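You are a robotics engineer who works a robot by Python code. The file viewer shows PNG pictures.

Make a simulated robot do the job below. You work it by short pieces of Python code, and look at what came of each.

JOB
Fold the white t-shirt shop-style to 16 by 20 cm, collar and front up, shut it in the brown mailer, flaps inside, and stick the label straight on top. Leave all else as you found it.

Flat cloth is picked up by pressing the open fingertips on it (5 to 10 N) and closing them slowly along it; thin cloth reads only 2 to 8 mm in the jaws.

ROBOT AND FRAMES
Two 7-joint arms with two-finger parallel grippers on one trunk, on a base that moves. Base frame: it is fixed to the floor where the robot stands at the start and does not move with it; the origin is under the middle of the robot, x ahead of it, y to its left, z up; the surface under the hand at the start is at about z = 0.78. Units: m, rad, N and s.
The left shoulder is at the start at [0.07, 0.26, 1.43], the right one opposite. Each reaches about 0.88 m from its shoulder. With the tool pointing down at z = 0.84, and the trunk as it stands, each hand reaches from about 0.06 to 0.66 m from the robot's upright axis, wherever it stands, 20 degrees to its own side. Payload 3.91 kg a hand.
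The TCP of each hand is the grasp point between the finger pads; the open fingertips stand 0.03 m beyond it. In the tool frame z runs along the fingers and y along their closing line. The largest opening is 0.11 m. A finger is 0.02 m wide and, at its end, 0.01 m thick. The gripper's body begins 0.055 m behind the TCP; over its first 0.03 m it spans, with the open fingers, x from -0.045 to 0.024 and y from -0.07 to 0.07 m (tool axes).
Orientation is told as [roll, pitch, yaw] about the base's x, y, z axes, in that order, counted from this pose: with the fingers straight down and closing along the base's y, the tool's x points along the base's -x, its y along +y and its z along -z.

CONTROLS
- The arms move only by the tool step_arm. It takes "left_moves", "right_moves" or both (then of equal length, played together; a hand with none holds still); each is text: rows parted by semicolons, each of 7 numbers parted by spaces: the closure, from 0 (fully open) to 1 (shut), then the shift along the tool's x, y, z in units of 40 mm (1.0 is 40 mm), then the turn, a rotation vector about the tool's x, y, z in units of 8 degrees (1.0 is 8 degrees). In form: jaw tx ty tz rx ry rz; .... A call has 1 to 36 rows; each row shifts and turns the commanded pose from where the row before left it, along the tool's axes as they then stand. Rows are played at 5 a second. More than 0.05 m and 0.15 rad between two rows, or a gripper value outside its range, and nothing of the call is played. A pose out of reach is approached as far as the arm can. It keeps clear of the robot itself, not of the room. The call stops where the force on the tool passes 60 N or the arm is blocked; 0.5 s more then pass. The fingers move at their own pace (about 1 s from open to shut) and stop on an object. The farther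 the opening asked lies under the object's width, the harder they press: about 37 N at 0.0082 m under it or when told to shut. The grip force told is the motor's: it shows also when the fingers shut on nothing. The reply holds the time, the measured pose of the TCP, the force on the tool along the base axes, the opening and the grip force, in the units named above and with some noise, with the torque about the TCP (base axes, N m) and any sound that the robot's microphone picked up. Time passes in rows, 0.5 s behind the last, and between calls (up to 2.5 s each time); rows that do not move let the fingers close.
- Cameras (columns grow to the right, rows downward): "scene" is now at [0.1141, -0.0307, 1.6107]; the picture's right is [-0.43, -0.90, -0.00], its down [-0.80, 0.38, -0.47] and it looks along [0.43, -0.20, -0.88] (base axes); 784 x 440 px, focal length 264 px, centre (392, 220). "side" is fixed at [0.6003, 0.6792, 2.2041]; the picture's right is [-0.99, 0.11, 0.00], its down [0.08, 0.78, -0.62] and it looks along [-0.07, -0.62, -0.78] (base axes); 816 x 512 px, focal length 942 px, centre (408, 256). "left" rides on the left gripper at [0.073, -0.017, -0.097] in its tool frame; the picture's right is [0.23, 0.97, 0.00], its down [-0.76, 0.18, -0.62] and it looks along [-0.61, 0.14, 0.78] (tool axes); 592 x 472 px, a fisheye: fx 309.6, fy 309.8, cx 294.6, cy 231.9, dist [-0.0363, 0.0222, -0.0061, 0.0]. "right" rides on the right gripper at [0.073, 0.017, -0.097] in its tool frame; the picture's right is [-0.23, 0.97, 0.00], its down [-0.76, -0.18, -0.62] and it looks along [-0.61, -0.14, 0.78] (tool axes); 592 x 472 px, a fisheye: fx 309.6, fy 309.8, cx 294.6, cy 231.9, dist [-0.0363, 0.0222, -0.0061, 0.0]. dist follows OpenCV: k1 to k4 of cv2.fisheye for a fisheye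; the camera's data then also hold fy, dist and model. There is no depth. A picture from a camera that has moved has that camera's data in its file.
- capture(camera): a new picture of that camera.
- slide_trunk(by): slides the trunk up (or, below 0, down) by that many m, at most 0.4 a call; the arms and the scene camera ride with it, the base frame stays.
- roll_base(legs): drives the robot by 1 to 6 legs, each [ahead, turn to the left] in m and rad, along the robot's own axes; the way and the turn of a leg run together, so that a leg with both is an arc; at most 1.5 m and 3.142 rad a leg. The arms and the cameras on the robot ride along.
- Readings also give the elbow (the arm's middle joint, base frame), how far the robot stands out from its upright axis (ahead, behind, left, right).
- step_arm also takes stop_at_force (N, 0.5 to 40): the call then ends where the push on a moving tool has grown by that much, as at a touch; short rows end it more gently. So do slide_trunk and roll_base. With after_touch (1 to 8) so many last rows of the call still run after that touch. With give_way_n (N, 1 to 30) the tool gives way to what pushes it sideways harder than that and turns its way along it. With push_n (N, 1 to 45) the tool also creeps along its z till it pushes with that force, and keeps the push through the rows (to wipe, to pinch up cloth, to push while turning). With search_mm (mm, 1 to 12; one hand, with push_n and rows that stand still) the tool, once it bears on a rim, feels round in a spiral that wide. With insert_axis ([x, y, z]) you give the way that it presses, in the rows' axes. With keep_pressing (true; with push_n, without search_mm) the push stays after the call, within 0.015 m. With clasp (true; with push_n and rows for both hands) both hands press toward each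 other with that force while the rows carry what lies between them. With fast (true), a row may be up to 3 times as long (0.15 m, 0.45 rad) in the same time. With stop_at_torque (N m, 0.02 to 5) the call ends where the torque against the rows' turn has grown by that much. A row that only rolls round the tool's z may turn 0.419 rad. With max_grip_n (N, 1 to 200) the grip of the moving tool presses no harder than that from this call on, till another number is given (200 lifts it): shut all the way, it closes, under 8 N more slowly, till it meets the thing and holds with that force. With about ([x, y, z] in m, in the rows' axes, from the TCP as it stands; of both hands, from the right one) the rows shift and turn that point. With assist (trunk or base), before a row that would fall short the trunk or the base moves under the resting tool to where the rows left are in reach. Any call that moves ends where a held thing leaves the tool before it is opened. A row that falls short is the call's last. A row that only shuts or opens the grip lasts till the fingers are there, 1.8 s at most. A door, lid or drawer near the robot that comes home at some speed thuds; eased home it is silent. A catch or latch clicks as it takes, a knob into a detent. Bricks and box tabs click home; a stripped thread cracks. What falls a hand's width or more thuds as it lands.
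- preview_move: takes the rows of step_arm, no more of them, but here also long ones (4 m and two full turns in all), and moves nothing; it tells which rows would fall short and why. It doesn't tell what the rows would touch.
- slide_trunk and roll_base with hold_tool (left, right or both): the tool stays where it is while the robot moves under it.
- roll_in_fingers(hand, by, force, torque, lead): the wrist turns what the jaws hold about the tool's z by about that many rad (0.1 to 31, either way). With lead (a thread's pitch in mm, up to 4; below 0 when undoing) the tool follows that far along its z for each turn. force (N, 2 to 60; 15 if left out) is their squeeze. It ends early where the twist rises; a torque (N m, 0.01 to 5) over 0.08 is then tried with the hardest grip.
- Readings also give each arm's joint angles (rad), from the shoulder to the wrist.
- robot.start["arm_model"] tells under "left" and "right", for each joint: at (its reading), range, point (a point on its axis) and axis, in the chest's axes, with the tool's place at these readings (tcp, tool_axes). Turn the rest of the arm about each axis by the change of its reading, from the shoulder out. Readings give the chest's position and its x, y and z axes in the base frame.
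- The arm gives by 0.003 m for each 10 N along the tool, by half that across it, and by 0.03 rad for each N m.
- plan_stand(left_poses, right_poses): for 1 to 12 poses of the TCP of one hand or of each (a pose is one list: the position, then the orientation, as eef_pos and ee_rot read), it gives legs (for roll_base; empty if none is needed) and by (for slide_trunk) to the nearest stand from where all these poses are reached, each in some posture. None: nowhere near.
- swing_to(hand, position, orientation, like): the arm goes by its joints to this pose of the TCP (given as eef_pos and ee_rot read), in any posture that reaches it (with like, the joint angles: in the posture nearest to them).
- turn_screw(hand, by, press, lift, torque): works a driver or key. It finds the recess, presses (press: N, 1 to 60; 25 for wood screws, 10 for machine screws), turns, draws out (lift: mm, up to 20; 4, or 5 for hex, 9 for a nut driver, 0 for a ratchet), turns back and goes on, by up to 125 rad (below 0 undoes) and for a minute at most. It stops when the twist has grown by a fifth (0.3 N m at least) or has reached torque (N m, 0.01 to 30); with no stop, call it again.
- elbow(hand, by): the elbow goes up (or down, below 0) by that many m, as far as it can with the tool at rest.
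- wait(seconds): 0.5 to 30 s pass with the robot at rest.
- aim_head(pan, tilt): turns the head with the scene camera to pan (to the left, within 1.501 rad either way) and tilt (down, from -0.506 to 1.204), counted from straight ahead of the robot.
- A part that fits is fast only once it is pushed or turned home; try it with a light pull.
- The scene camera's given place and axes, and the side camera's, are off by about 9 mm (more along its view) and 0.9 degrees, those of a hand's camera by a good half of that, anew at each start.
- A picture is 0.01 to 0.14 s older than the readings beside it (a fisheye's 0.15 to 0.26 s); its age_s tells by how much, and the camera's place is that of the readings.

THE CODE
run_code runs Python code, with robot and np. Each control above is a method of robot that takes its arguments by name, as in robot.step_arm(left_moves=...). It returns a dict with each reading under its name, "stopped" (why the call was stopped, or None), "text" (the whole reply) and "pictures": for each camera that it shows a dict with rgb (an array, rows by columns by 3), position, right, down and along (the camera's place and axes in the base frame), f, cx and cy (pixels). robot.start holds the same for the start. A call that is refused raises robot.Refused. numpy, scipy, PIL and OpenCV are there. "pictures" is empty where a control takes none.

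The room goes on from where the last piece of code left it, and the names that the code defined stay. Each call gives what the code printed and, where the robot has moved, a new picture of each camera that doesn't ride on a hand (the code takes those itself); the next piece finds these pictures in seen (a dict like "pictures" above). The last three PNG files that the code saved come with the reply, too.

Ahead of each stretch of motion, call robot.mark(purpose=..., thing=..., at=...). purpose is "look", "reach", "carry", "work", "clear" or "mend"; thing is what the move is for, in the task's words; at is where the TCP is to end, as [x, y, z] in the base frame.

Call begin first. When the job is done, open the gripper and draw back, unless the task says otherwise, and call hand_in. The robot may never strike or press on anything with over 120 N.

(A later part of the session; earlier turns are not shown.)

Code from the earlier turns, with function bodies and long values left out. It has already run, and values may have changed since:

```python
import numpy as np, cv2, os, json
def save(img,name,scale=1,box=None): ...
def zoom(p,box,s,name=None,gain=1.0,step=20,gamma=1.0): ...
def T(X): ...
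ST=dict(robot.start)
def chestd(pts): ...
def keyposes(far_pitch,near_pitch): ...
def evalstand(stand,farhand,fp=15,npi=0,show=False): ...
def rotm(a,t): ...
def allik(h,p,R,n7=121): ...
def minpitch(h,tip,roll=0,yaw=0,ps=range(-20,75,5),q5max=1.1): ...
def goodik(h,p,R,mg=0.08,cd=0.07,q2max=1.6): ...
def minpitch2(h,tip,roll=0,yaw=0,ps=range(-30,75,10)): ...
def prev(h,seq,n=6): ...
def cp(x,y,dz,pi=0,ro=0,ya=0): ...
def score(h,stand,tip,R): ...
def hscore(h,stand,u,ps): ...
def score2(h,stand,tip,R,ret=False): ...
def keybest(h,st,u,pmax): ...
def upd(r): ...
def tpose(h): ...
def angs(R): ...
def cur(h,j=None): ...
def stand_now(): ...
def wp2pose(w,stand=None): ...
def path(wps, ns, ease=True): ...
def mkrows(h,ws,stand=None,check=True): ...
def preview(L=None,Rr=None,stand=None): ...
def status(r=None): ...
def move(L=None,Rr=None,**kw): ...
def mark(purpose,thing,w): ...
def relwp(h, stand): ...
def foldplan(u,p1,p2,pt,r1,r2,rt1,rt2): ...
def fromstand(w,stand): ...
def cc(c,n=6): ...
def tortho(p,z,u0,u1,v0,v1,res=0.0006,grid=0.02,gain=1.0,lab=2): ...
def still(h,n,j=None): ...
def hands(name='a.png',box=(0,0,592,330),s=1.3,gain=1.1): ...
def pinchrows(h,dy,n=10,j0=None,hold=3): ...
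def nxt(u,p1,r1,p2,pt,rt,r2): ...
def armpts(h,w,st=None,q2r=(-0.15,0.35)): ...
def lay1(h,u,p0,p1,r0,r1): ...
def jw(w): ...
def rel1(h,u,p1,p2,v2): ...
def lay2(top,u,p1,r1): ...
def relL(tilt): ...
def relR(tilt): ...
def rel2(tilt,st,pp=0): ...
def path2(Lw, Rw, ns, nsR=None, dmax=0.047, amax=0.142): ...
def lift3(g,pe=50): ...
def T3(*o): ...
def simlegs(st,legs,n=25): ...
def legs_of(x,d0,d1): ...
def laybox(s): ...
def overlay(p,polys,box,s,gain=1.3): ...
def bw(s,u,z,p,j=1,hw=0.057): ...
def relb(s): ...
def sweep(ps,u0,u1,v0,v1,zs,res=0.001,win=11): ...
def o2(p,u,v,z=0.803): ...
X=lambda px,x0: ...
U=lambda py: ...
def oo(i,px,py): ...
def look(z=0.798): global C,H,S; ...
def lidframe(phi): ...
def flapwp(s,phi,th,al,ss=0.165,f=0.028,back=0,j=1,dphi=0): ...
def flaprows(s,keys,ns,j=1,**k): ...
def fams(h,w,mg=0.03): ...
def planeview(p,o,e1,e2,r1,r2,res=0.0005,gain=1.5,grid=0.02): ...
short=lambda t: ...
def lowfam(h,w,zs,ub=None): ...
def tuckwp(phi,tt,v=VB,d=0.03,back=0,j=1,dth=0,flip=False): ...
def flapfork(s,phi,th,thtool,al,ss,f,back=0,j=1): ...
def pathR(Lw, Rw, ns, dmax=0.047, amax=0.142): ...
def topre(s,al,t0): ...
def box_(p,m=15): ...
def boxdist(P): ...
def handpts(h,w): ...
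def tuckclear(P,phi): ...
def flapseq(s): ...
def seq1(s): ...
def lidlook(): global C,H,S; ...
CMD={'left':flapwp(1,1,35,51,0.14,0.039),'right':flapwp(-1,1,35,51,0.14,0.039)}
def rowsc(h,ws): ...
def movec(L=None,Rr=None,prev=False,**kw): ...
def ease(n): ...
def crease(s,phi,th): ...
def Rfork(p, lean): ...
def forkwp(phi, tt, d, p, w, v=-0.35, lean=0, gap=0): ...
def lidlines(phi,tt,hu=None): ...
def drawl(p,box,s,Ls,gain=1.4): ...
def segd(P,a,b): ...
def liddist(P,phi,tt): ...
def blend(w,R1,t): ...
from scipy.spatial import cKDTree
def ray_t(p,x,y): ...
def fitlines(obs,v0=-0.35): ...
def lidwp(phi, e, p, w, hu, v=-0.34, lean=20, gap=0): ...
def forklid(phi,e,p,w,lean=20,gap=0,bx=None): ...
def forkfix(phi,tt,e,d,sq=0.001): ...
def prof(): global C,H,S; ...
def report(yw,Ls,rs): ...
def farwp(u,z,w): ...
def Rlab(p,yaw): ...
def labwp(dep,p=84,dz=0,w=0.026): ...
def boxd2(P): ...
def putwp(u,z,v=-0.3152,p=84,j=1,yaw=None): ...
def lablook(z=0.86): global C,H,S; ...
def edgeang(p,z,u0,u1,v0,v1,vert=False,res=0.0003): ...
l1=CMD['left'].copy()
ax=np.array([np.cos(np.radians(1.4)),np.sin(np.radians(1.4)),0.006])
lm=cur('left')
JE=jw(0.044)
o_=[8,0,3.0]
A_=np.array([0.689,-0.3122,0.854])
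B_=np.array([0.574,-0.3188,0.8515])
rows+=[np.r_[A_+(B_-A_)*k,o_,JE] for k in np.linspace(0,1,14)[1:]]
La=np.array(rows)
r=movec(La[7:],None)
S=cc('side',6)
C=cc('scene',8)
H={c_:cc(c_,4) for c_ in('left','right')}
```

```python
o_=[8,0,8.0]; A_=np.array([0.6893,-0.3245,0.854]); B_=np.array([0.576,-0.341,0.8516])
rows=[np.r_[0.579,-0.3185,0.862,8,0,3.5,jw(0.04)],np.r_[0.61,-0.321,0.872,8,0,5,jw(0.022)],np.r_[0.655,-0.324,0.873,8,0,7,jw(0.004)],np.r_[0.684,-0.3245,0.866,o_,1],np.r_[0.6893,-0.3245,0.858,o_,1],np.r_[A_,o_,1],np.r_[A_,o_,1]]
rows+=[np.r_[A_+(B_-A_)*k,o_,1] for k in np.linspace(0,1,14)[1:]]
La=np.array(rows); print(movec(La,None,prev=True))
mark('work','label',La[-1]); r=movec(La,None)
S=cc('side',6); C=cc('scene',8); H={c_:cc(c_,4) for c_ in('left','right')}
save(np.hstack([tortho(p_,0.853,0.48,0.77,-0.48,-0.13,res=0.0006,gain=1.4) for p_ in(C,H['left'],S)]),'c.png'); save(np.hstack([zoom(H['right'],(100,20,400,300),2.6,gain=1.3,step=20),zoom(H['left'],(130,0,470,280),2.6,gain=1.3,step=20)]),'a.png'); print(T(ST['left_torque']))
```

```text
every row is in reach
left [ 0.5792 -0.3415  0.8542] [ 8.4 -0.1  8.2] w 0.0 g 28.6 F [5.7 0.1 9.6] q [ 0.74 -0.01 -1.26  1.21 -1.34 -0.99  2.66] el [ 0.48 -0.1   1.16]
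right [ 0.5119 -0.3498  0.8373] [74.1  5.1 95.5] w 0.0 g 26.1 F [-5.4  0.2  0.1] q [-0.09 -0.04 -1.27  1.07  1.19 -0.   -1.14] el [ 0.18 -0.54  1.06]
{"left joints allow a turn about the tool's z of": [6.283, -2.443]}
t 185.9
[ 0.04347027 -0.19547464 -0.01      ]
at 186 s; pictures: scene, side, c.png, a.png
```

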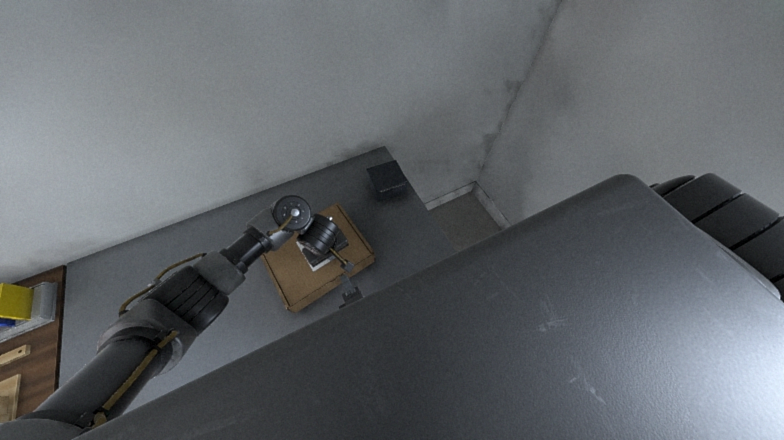

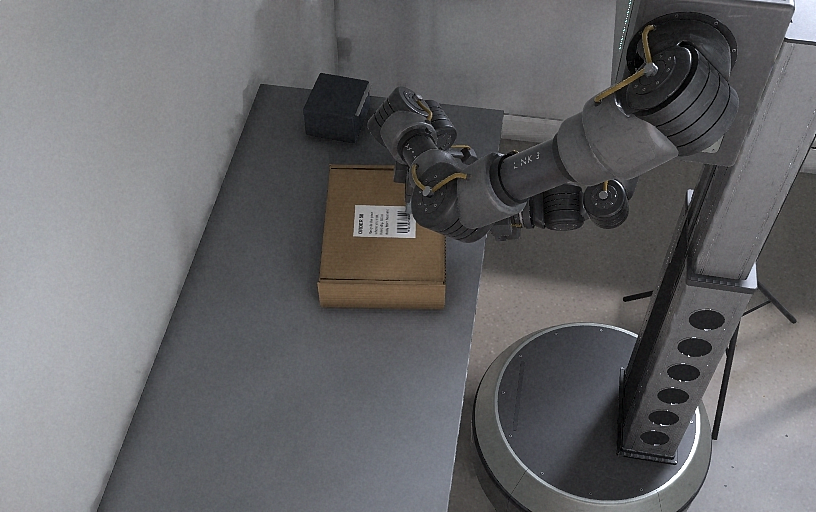

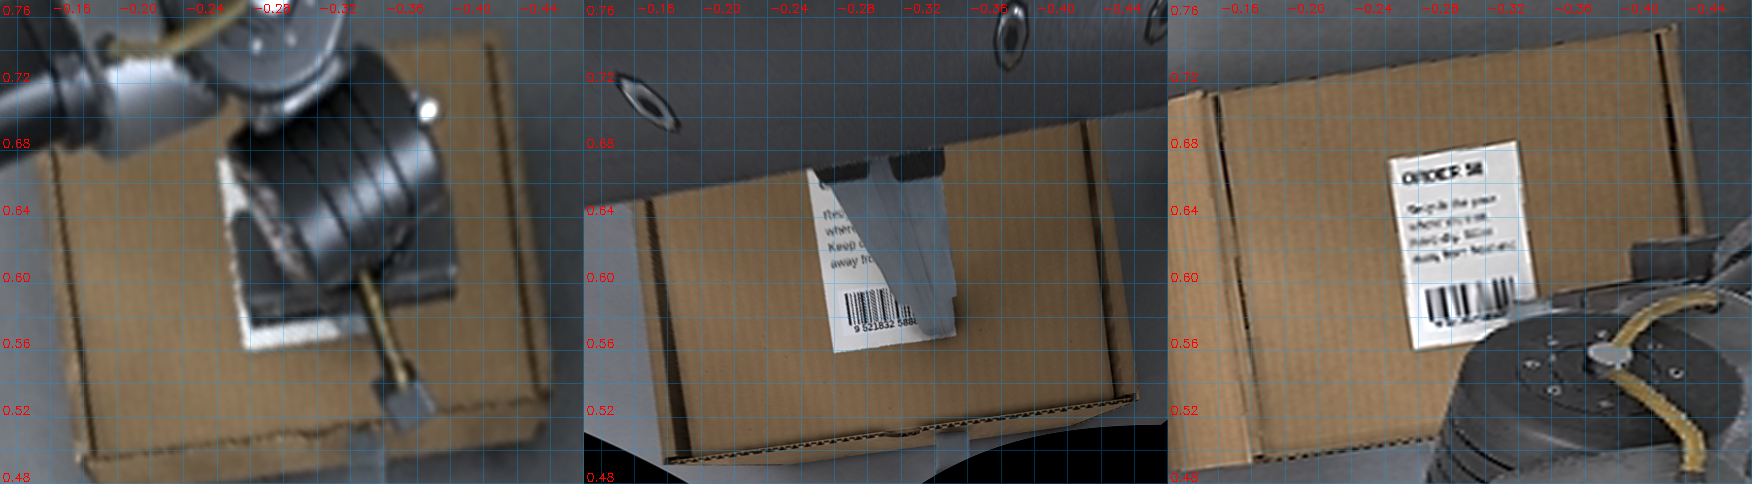

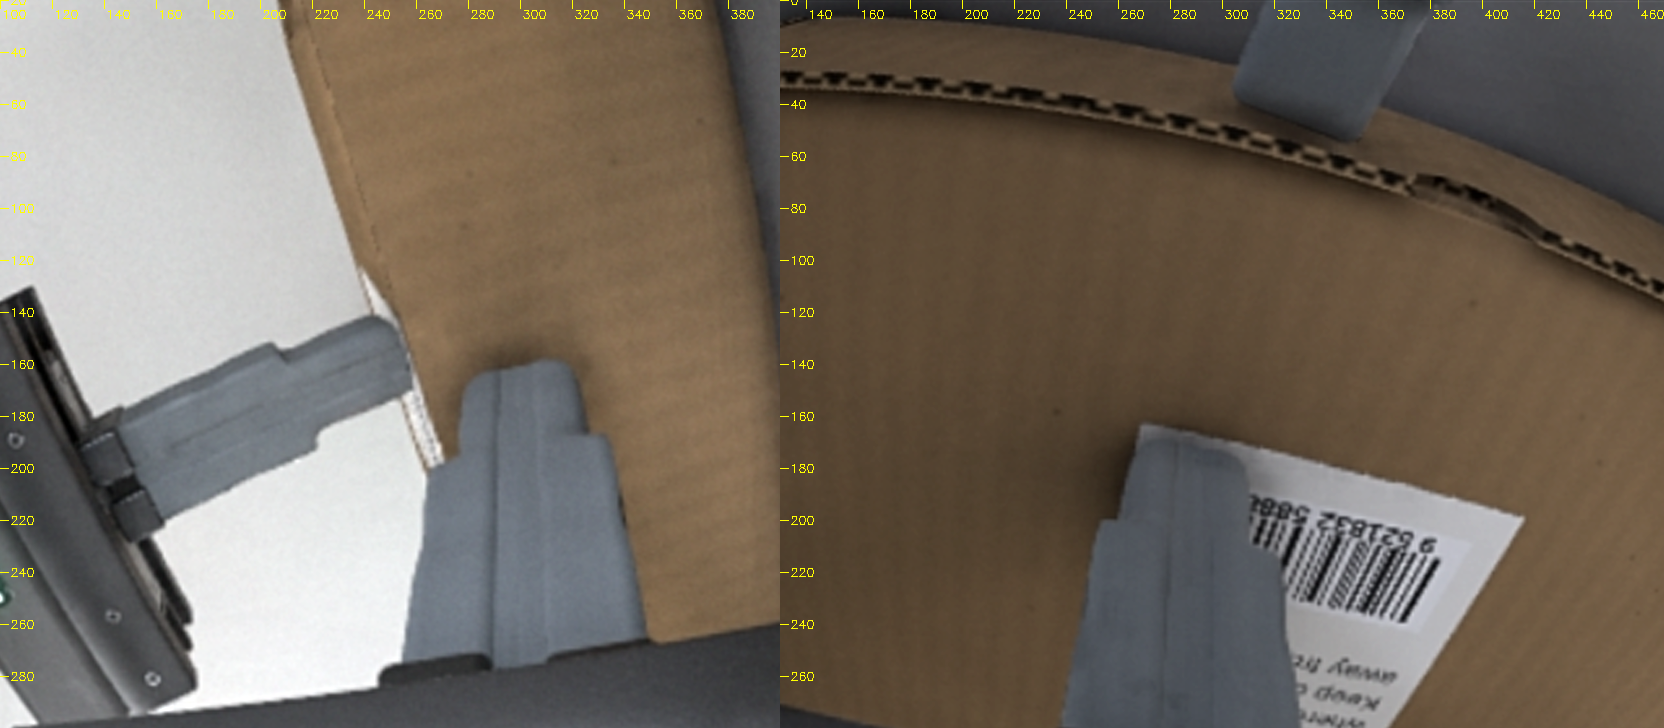

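```python
lc=CMD['left'].copy(); rc=CMD['right'].copy()
Lw=[lc,np.r_[0.578,-0.335,0.885,9,-1,7,0.95],[0.565,-0.19,0.96,20,-10,0,0.4],[0.55,0.02,1.0,28,-12,-5,0.0]]
Rw=[rc,np.r_[0.497,-0.358,0.842,rc[3:6],1],np.r_[0.485,-0.48,0.885,angs(Rlab(68,0)),0.45],np.r_[0.49,-0.60,0.95,angs(Rlab(60,0)),0.0]]
La,Ra=pathR(Lw,Rw,[2,5,6]); print(len(La),movec(La,Ra,prev=True))
print([round(cKDTree(np.vstack(list(handpts('right',b_).values()))).query(np.vstack(list(handpts('left',a_).values())))[0].min(),3) for a_,b_ in zip(La,Ra)],[round(np.vstack(list(handpts('right',b_).values()))[:,2].min(),3) for b_ in Ra])
if movec(La,Ra,prev=True).startswith('every'):
    mark('clear','brown mailer',La[-1]); r=movec(La,Ra,max_grip_n=200)
    S=cc('side',12); C=cc('scene',14)
    save(np.hstack([tortho(p_,0.853,0.47,0.78,-0.49,-0.12,res=0.0005,gain=1.4) for p_ in(C,S)]),'a.png')
    save(zoom(S,(290,60,480,325),4.5,gain=1.4,step=20),'b.png'); save(zoom(C,(245,150,420,325),6,gain=1.5,step=20),'c.png')
```

```text
14 every row is in reach
[np.float64(0.047), np.float64(0.065), np.float64(0.073), np.float64(0.082), np.float64(0.104), np.float64(0.149), np.float64(0.191), np.float64(0.235), np.float64(0.29), np.float64(0.352), np.float64(0.415), np.float64(0.47), np.float64(0.507), np.float64(0.52)] [np.float64(0.795), np.float64(0.798), np.float64(0.802), np.float64(0.81), np.float64(0.821), np.float64(0.834), np.float64(0.845), np.float64(0.85), np.float64(0.858), np.float64(0.867), np.float64(0.877), np.float64(0.885), np.float64(0.891), np.float64(0.894)]
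left [0.5504 0.0195 0.9977] [ 27.7 -11.9  -4.5] w 0.1085 g 0.2 F [-0.4 -0.1 -0.2] q [ 0.72  1.29 -1.38  2.24 -0.55 -0.7   2.  ] el [0.31 0.29 1.34]
right [ 0.4913 -0.5993  0.9491] [60.1 -0.2 90. ] w 0.1079 g 0.2 F [-0.7  0.5 -0.2] q [-0.2   0.74 -1.18  2.13  1.15 -0.52 -1.34] el [ 0.15 -0.82  1.13]
{"left joints allow a turn about the tool's z of": [4.887, -0.873], "right joints allow a turn about the tool's z of": [4.363, -1.571]}
t 189.7
at 190 s; pictures: scene, side, a.png, b.png, c.png
```

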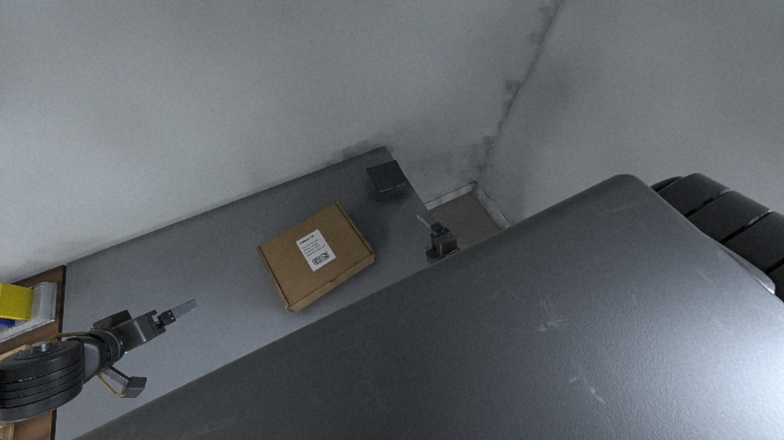

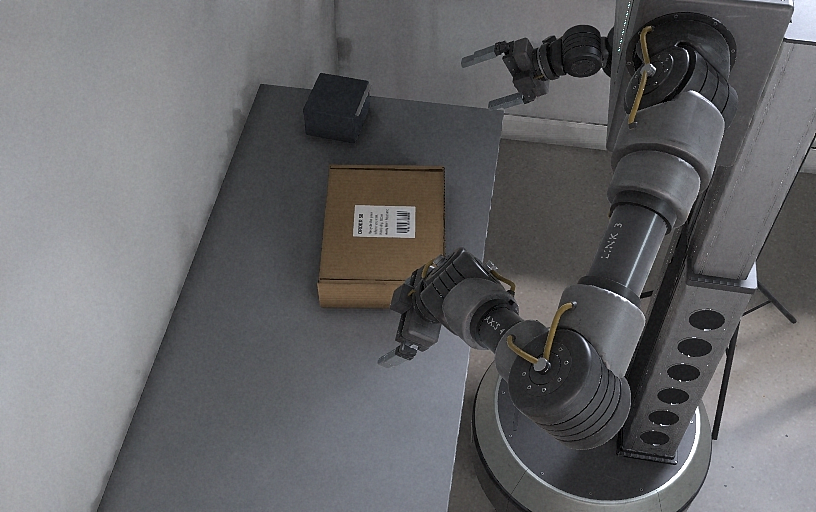

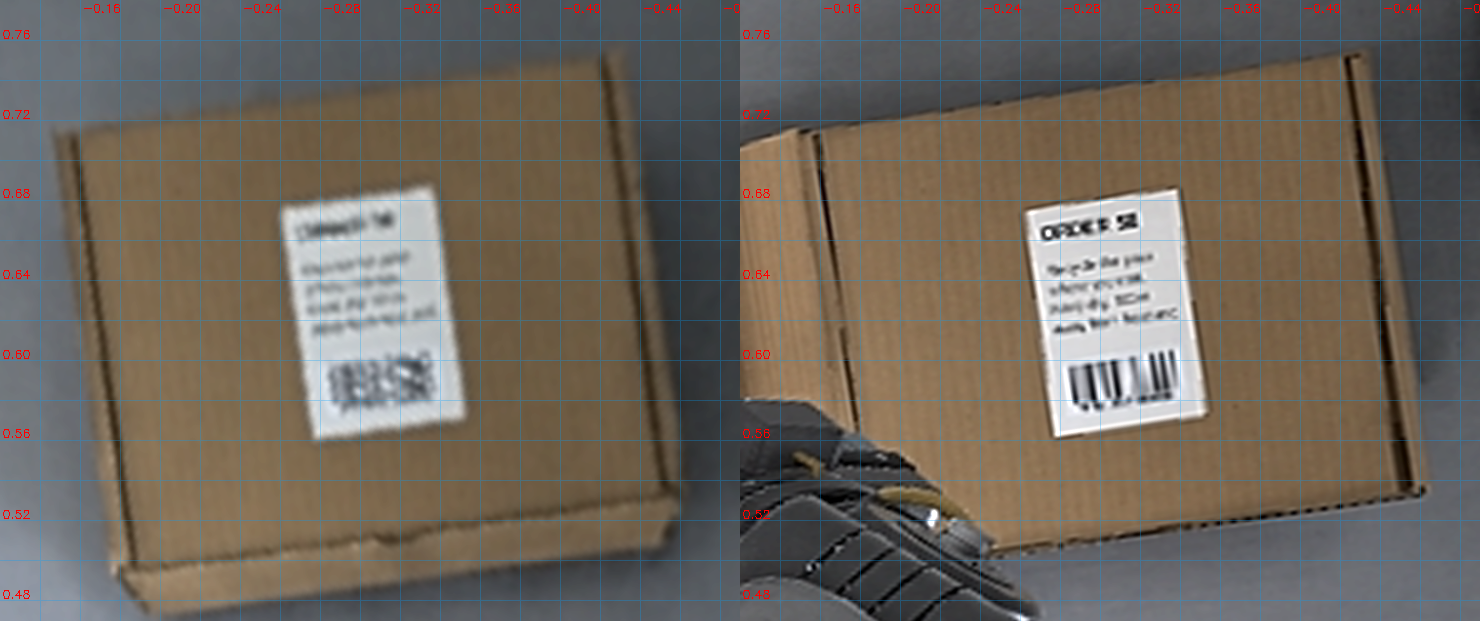

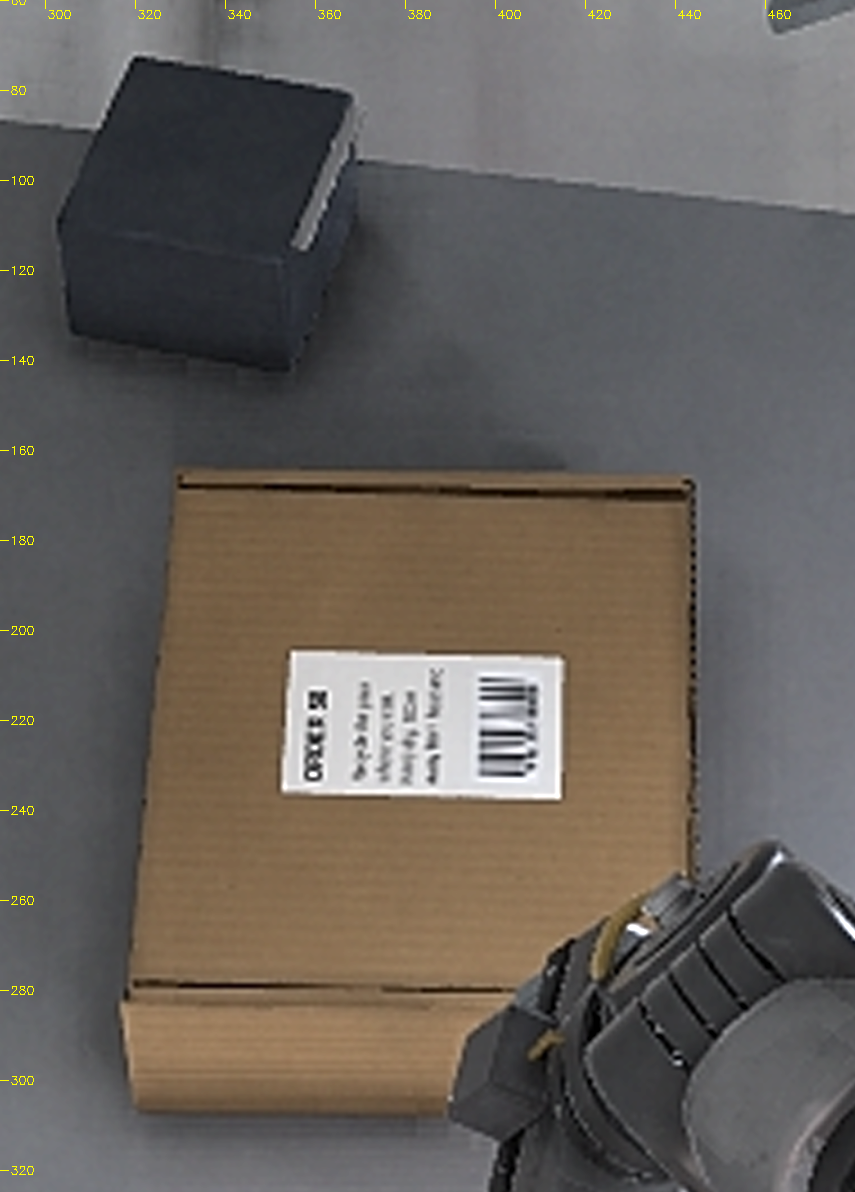

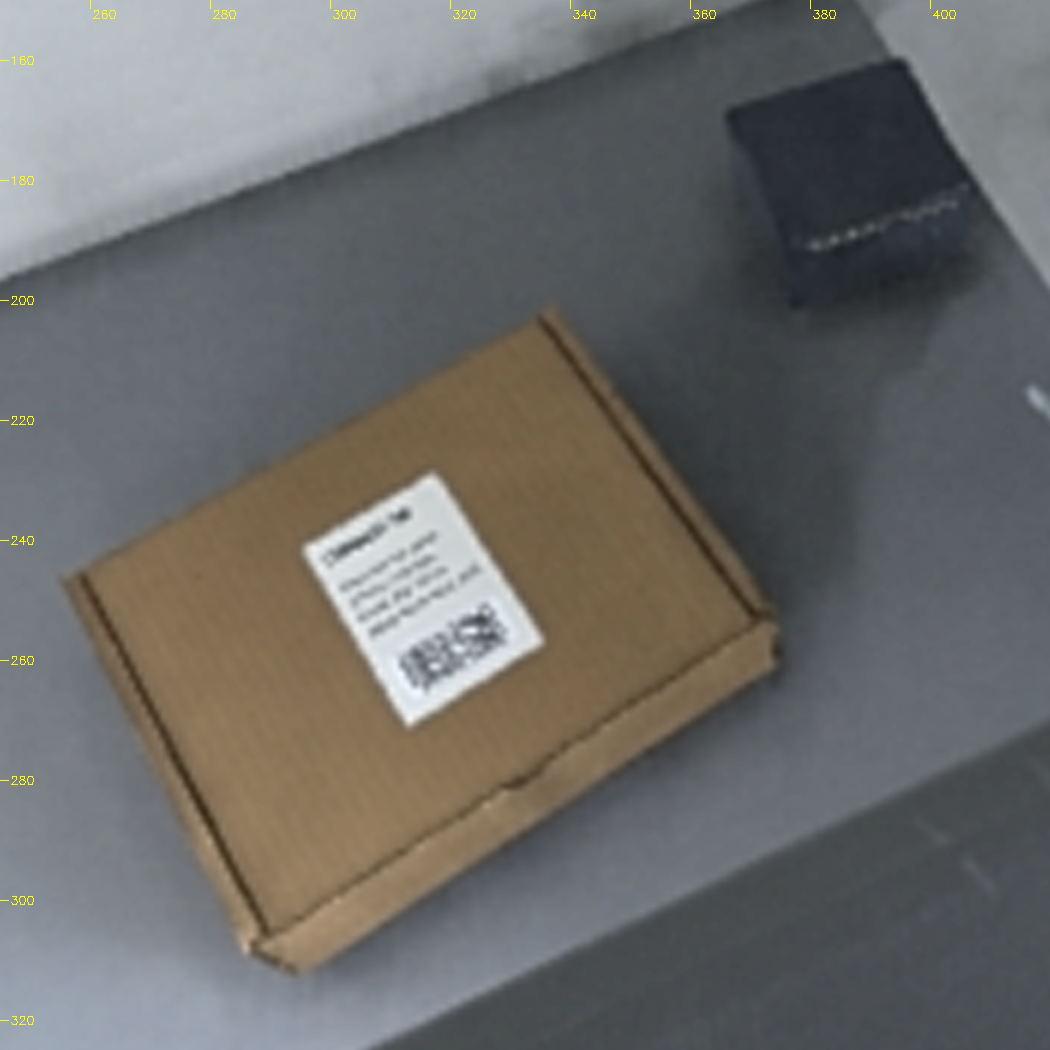

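```python
S1=S; r=upd(robot.wait(seconds=4)); S=cc('side',12); C=cc('scene',12)
d_=np.abs(S['rgb'].astype(float)-S1['rgb'].astype(float))[160:310,315:450].mean(); print('change in the mailer region',round(d_,2))
for p_,n_ in((S,'side'),(C,'scene')):
    print(n_,'label far',edgeang(p_,0.854,0.668,0.694,-0.332,-0.268),'near',edgeang(p_,0.852,0.552,0.574,-0.345,-0.283),'box rear',edgeang(p_,0.855,0.708,0.760,-0.41,-0.175))
s0_=robot.start['pictures']['side']['rgb']
save(np.vstack([np.clip(s0_*1.3,0,255).astype(np.uint8),np.clip(S['rgb']*1.3,0,255).astype(np.uint8)]),'a.png')
save(zoom(S,(305,155,460,315),6,gain=1.4,step=20),'b.png')
```

```text
change in the mailer region 1.17
side label far (6.55, 0.6797) near (8.51, 0.5674) box rear (7.6, 0.7342)
scene label far (8.19, 0.6806) near (8.29, 0.5667) box rear (5.04, 0.7309)
at 194 s; pictures: scene, side, a.png, b.png
```

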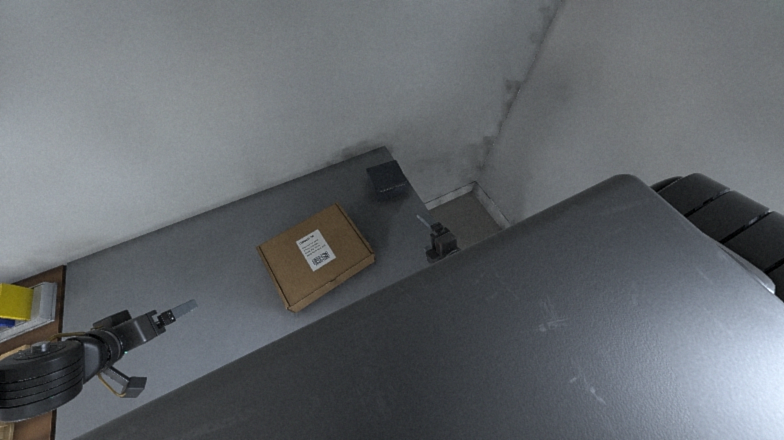

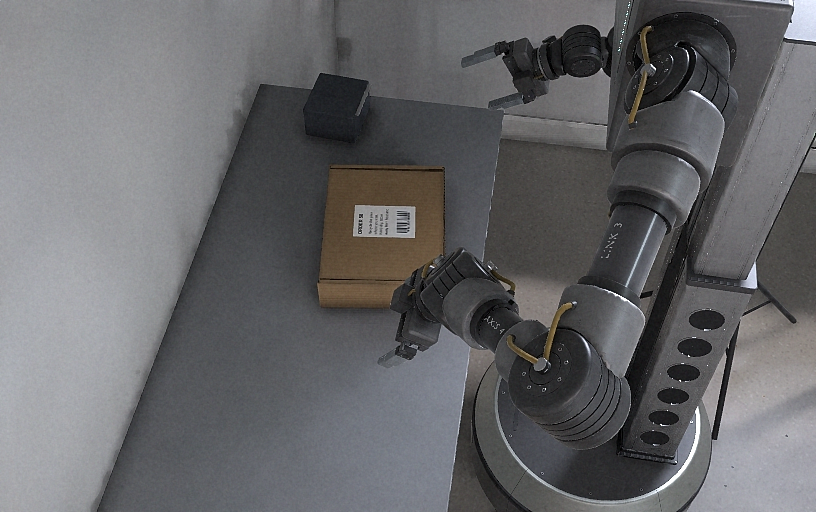

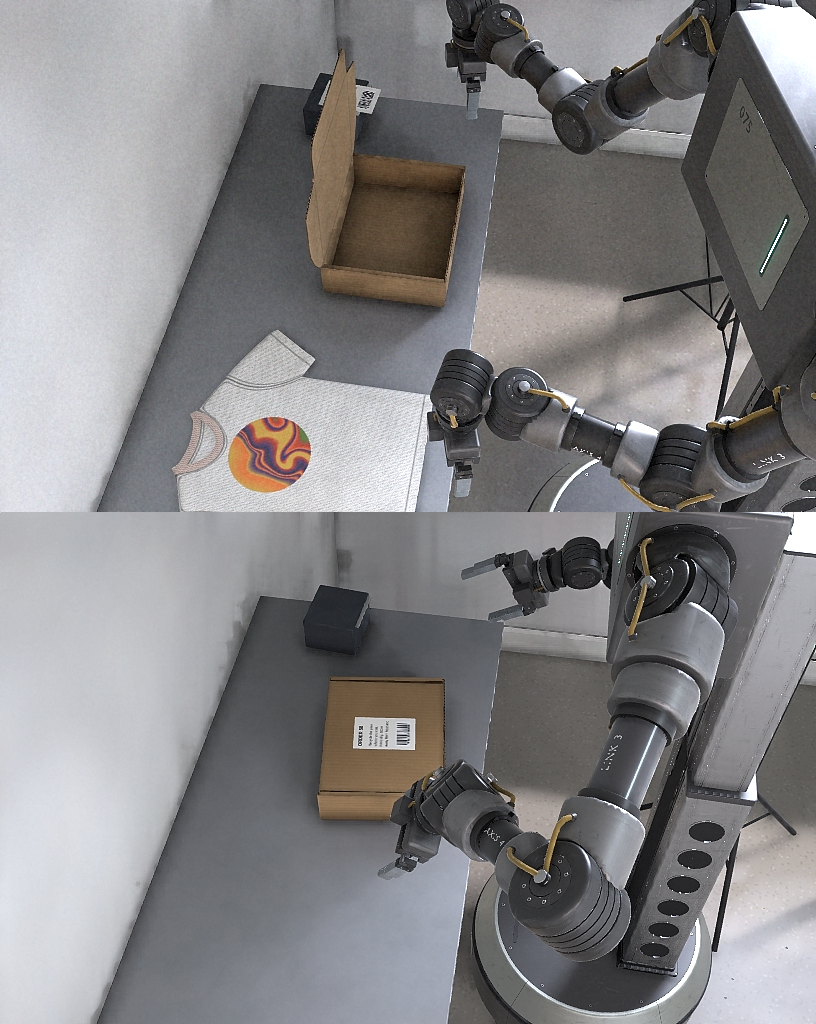

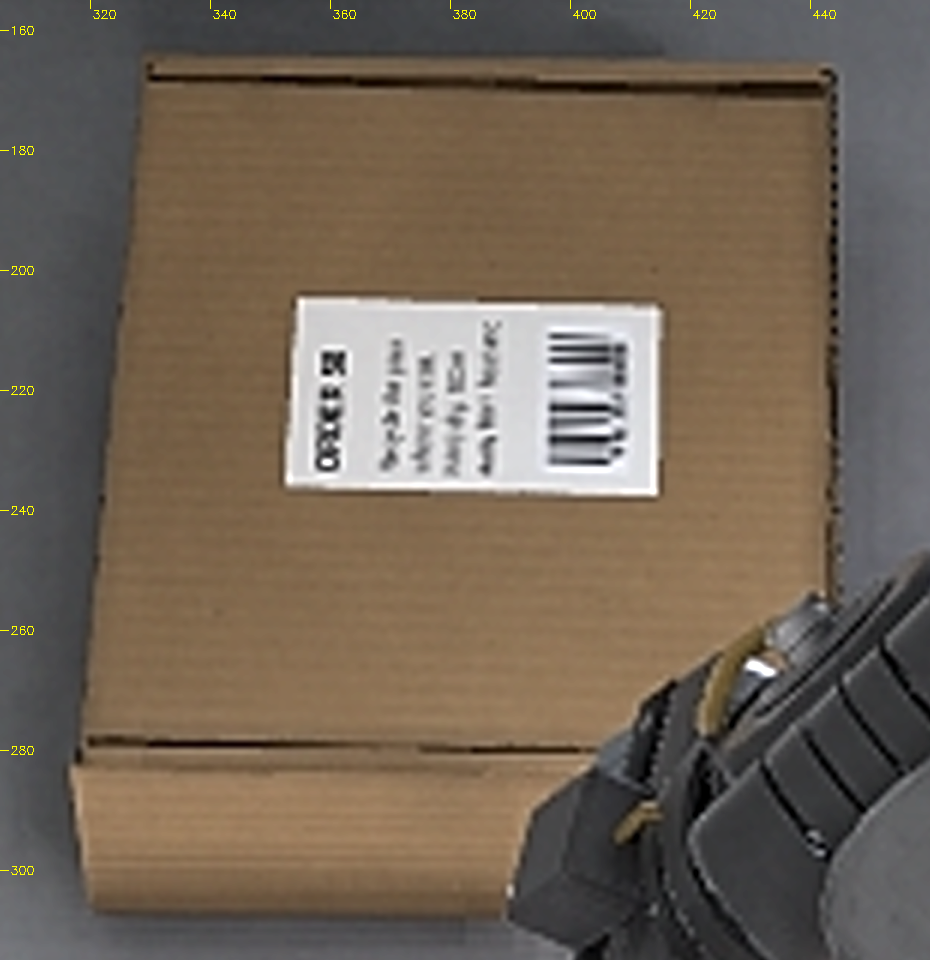

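Request:
hand_in()

```text
Handed in.
```

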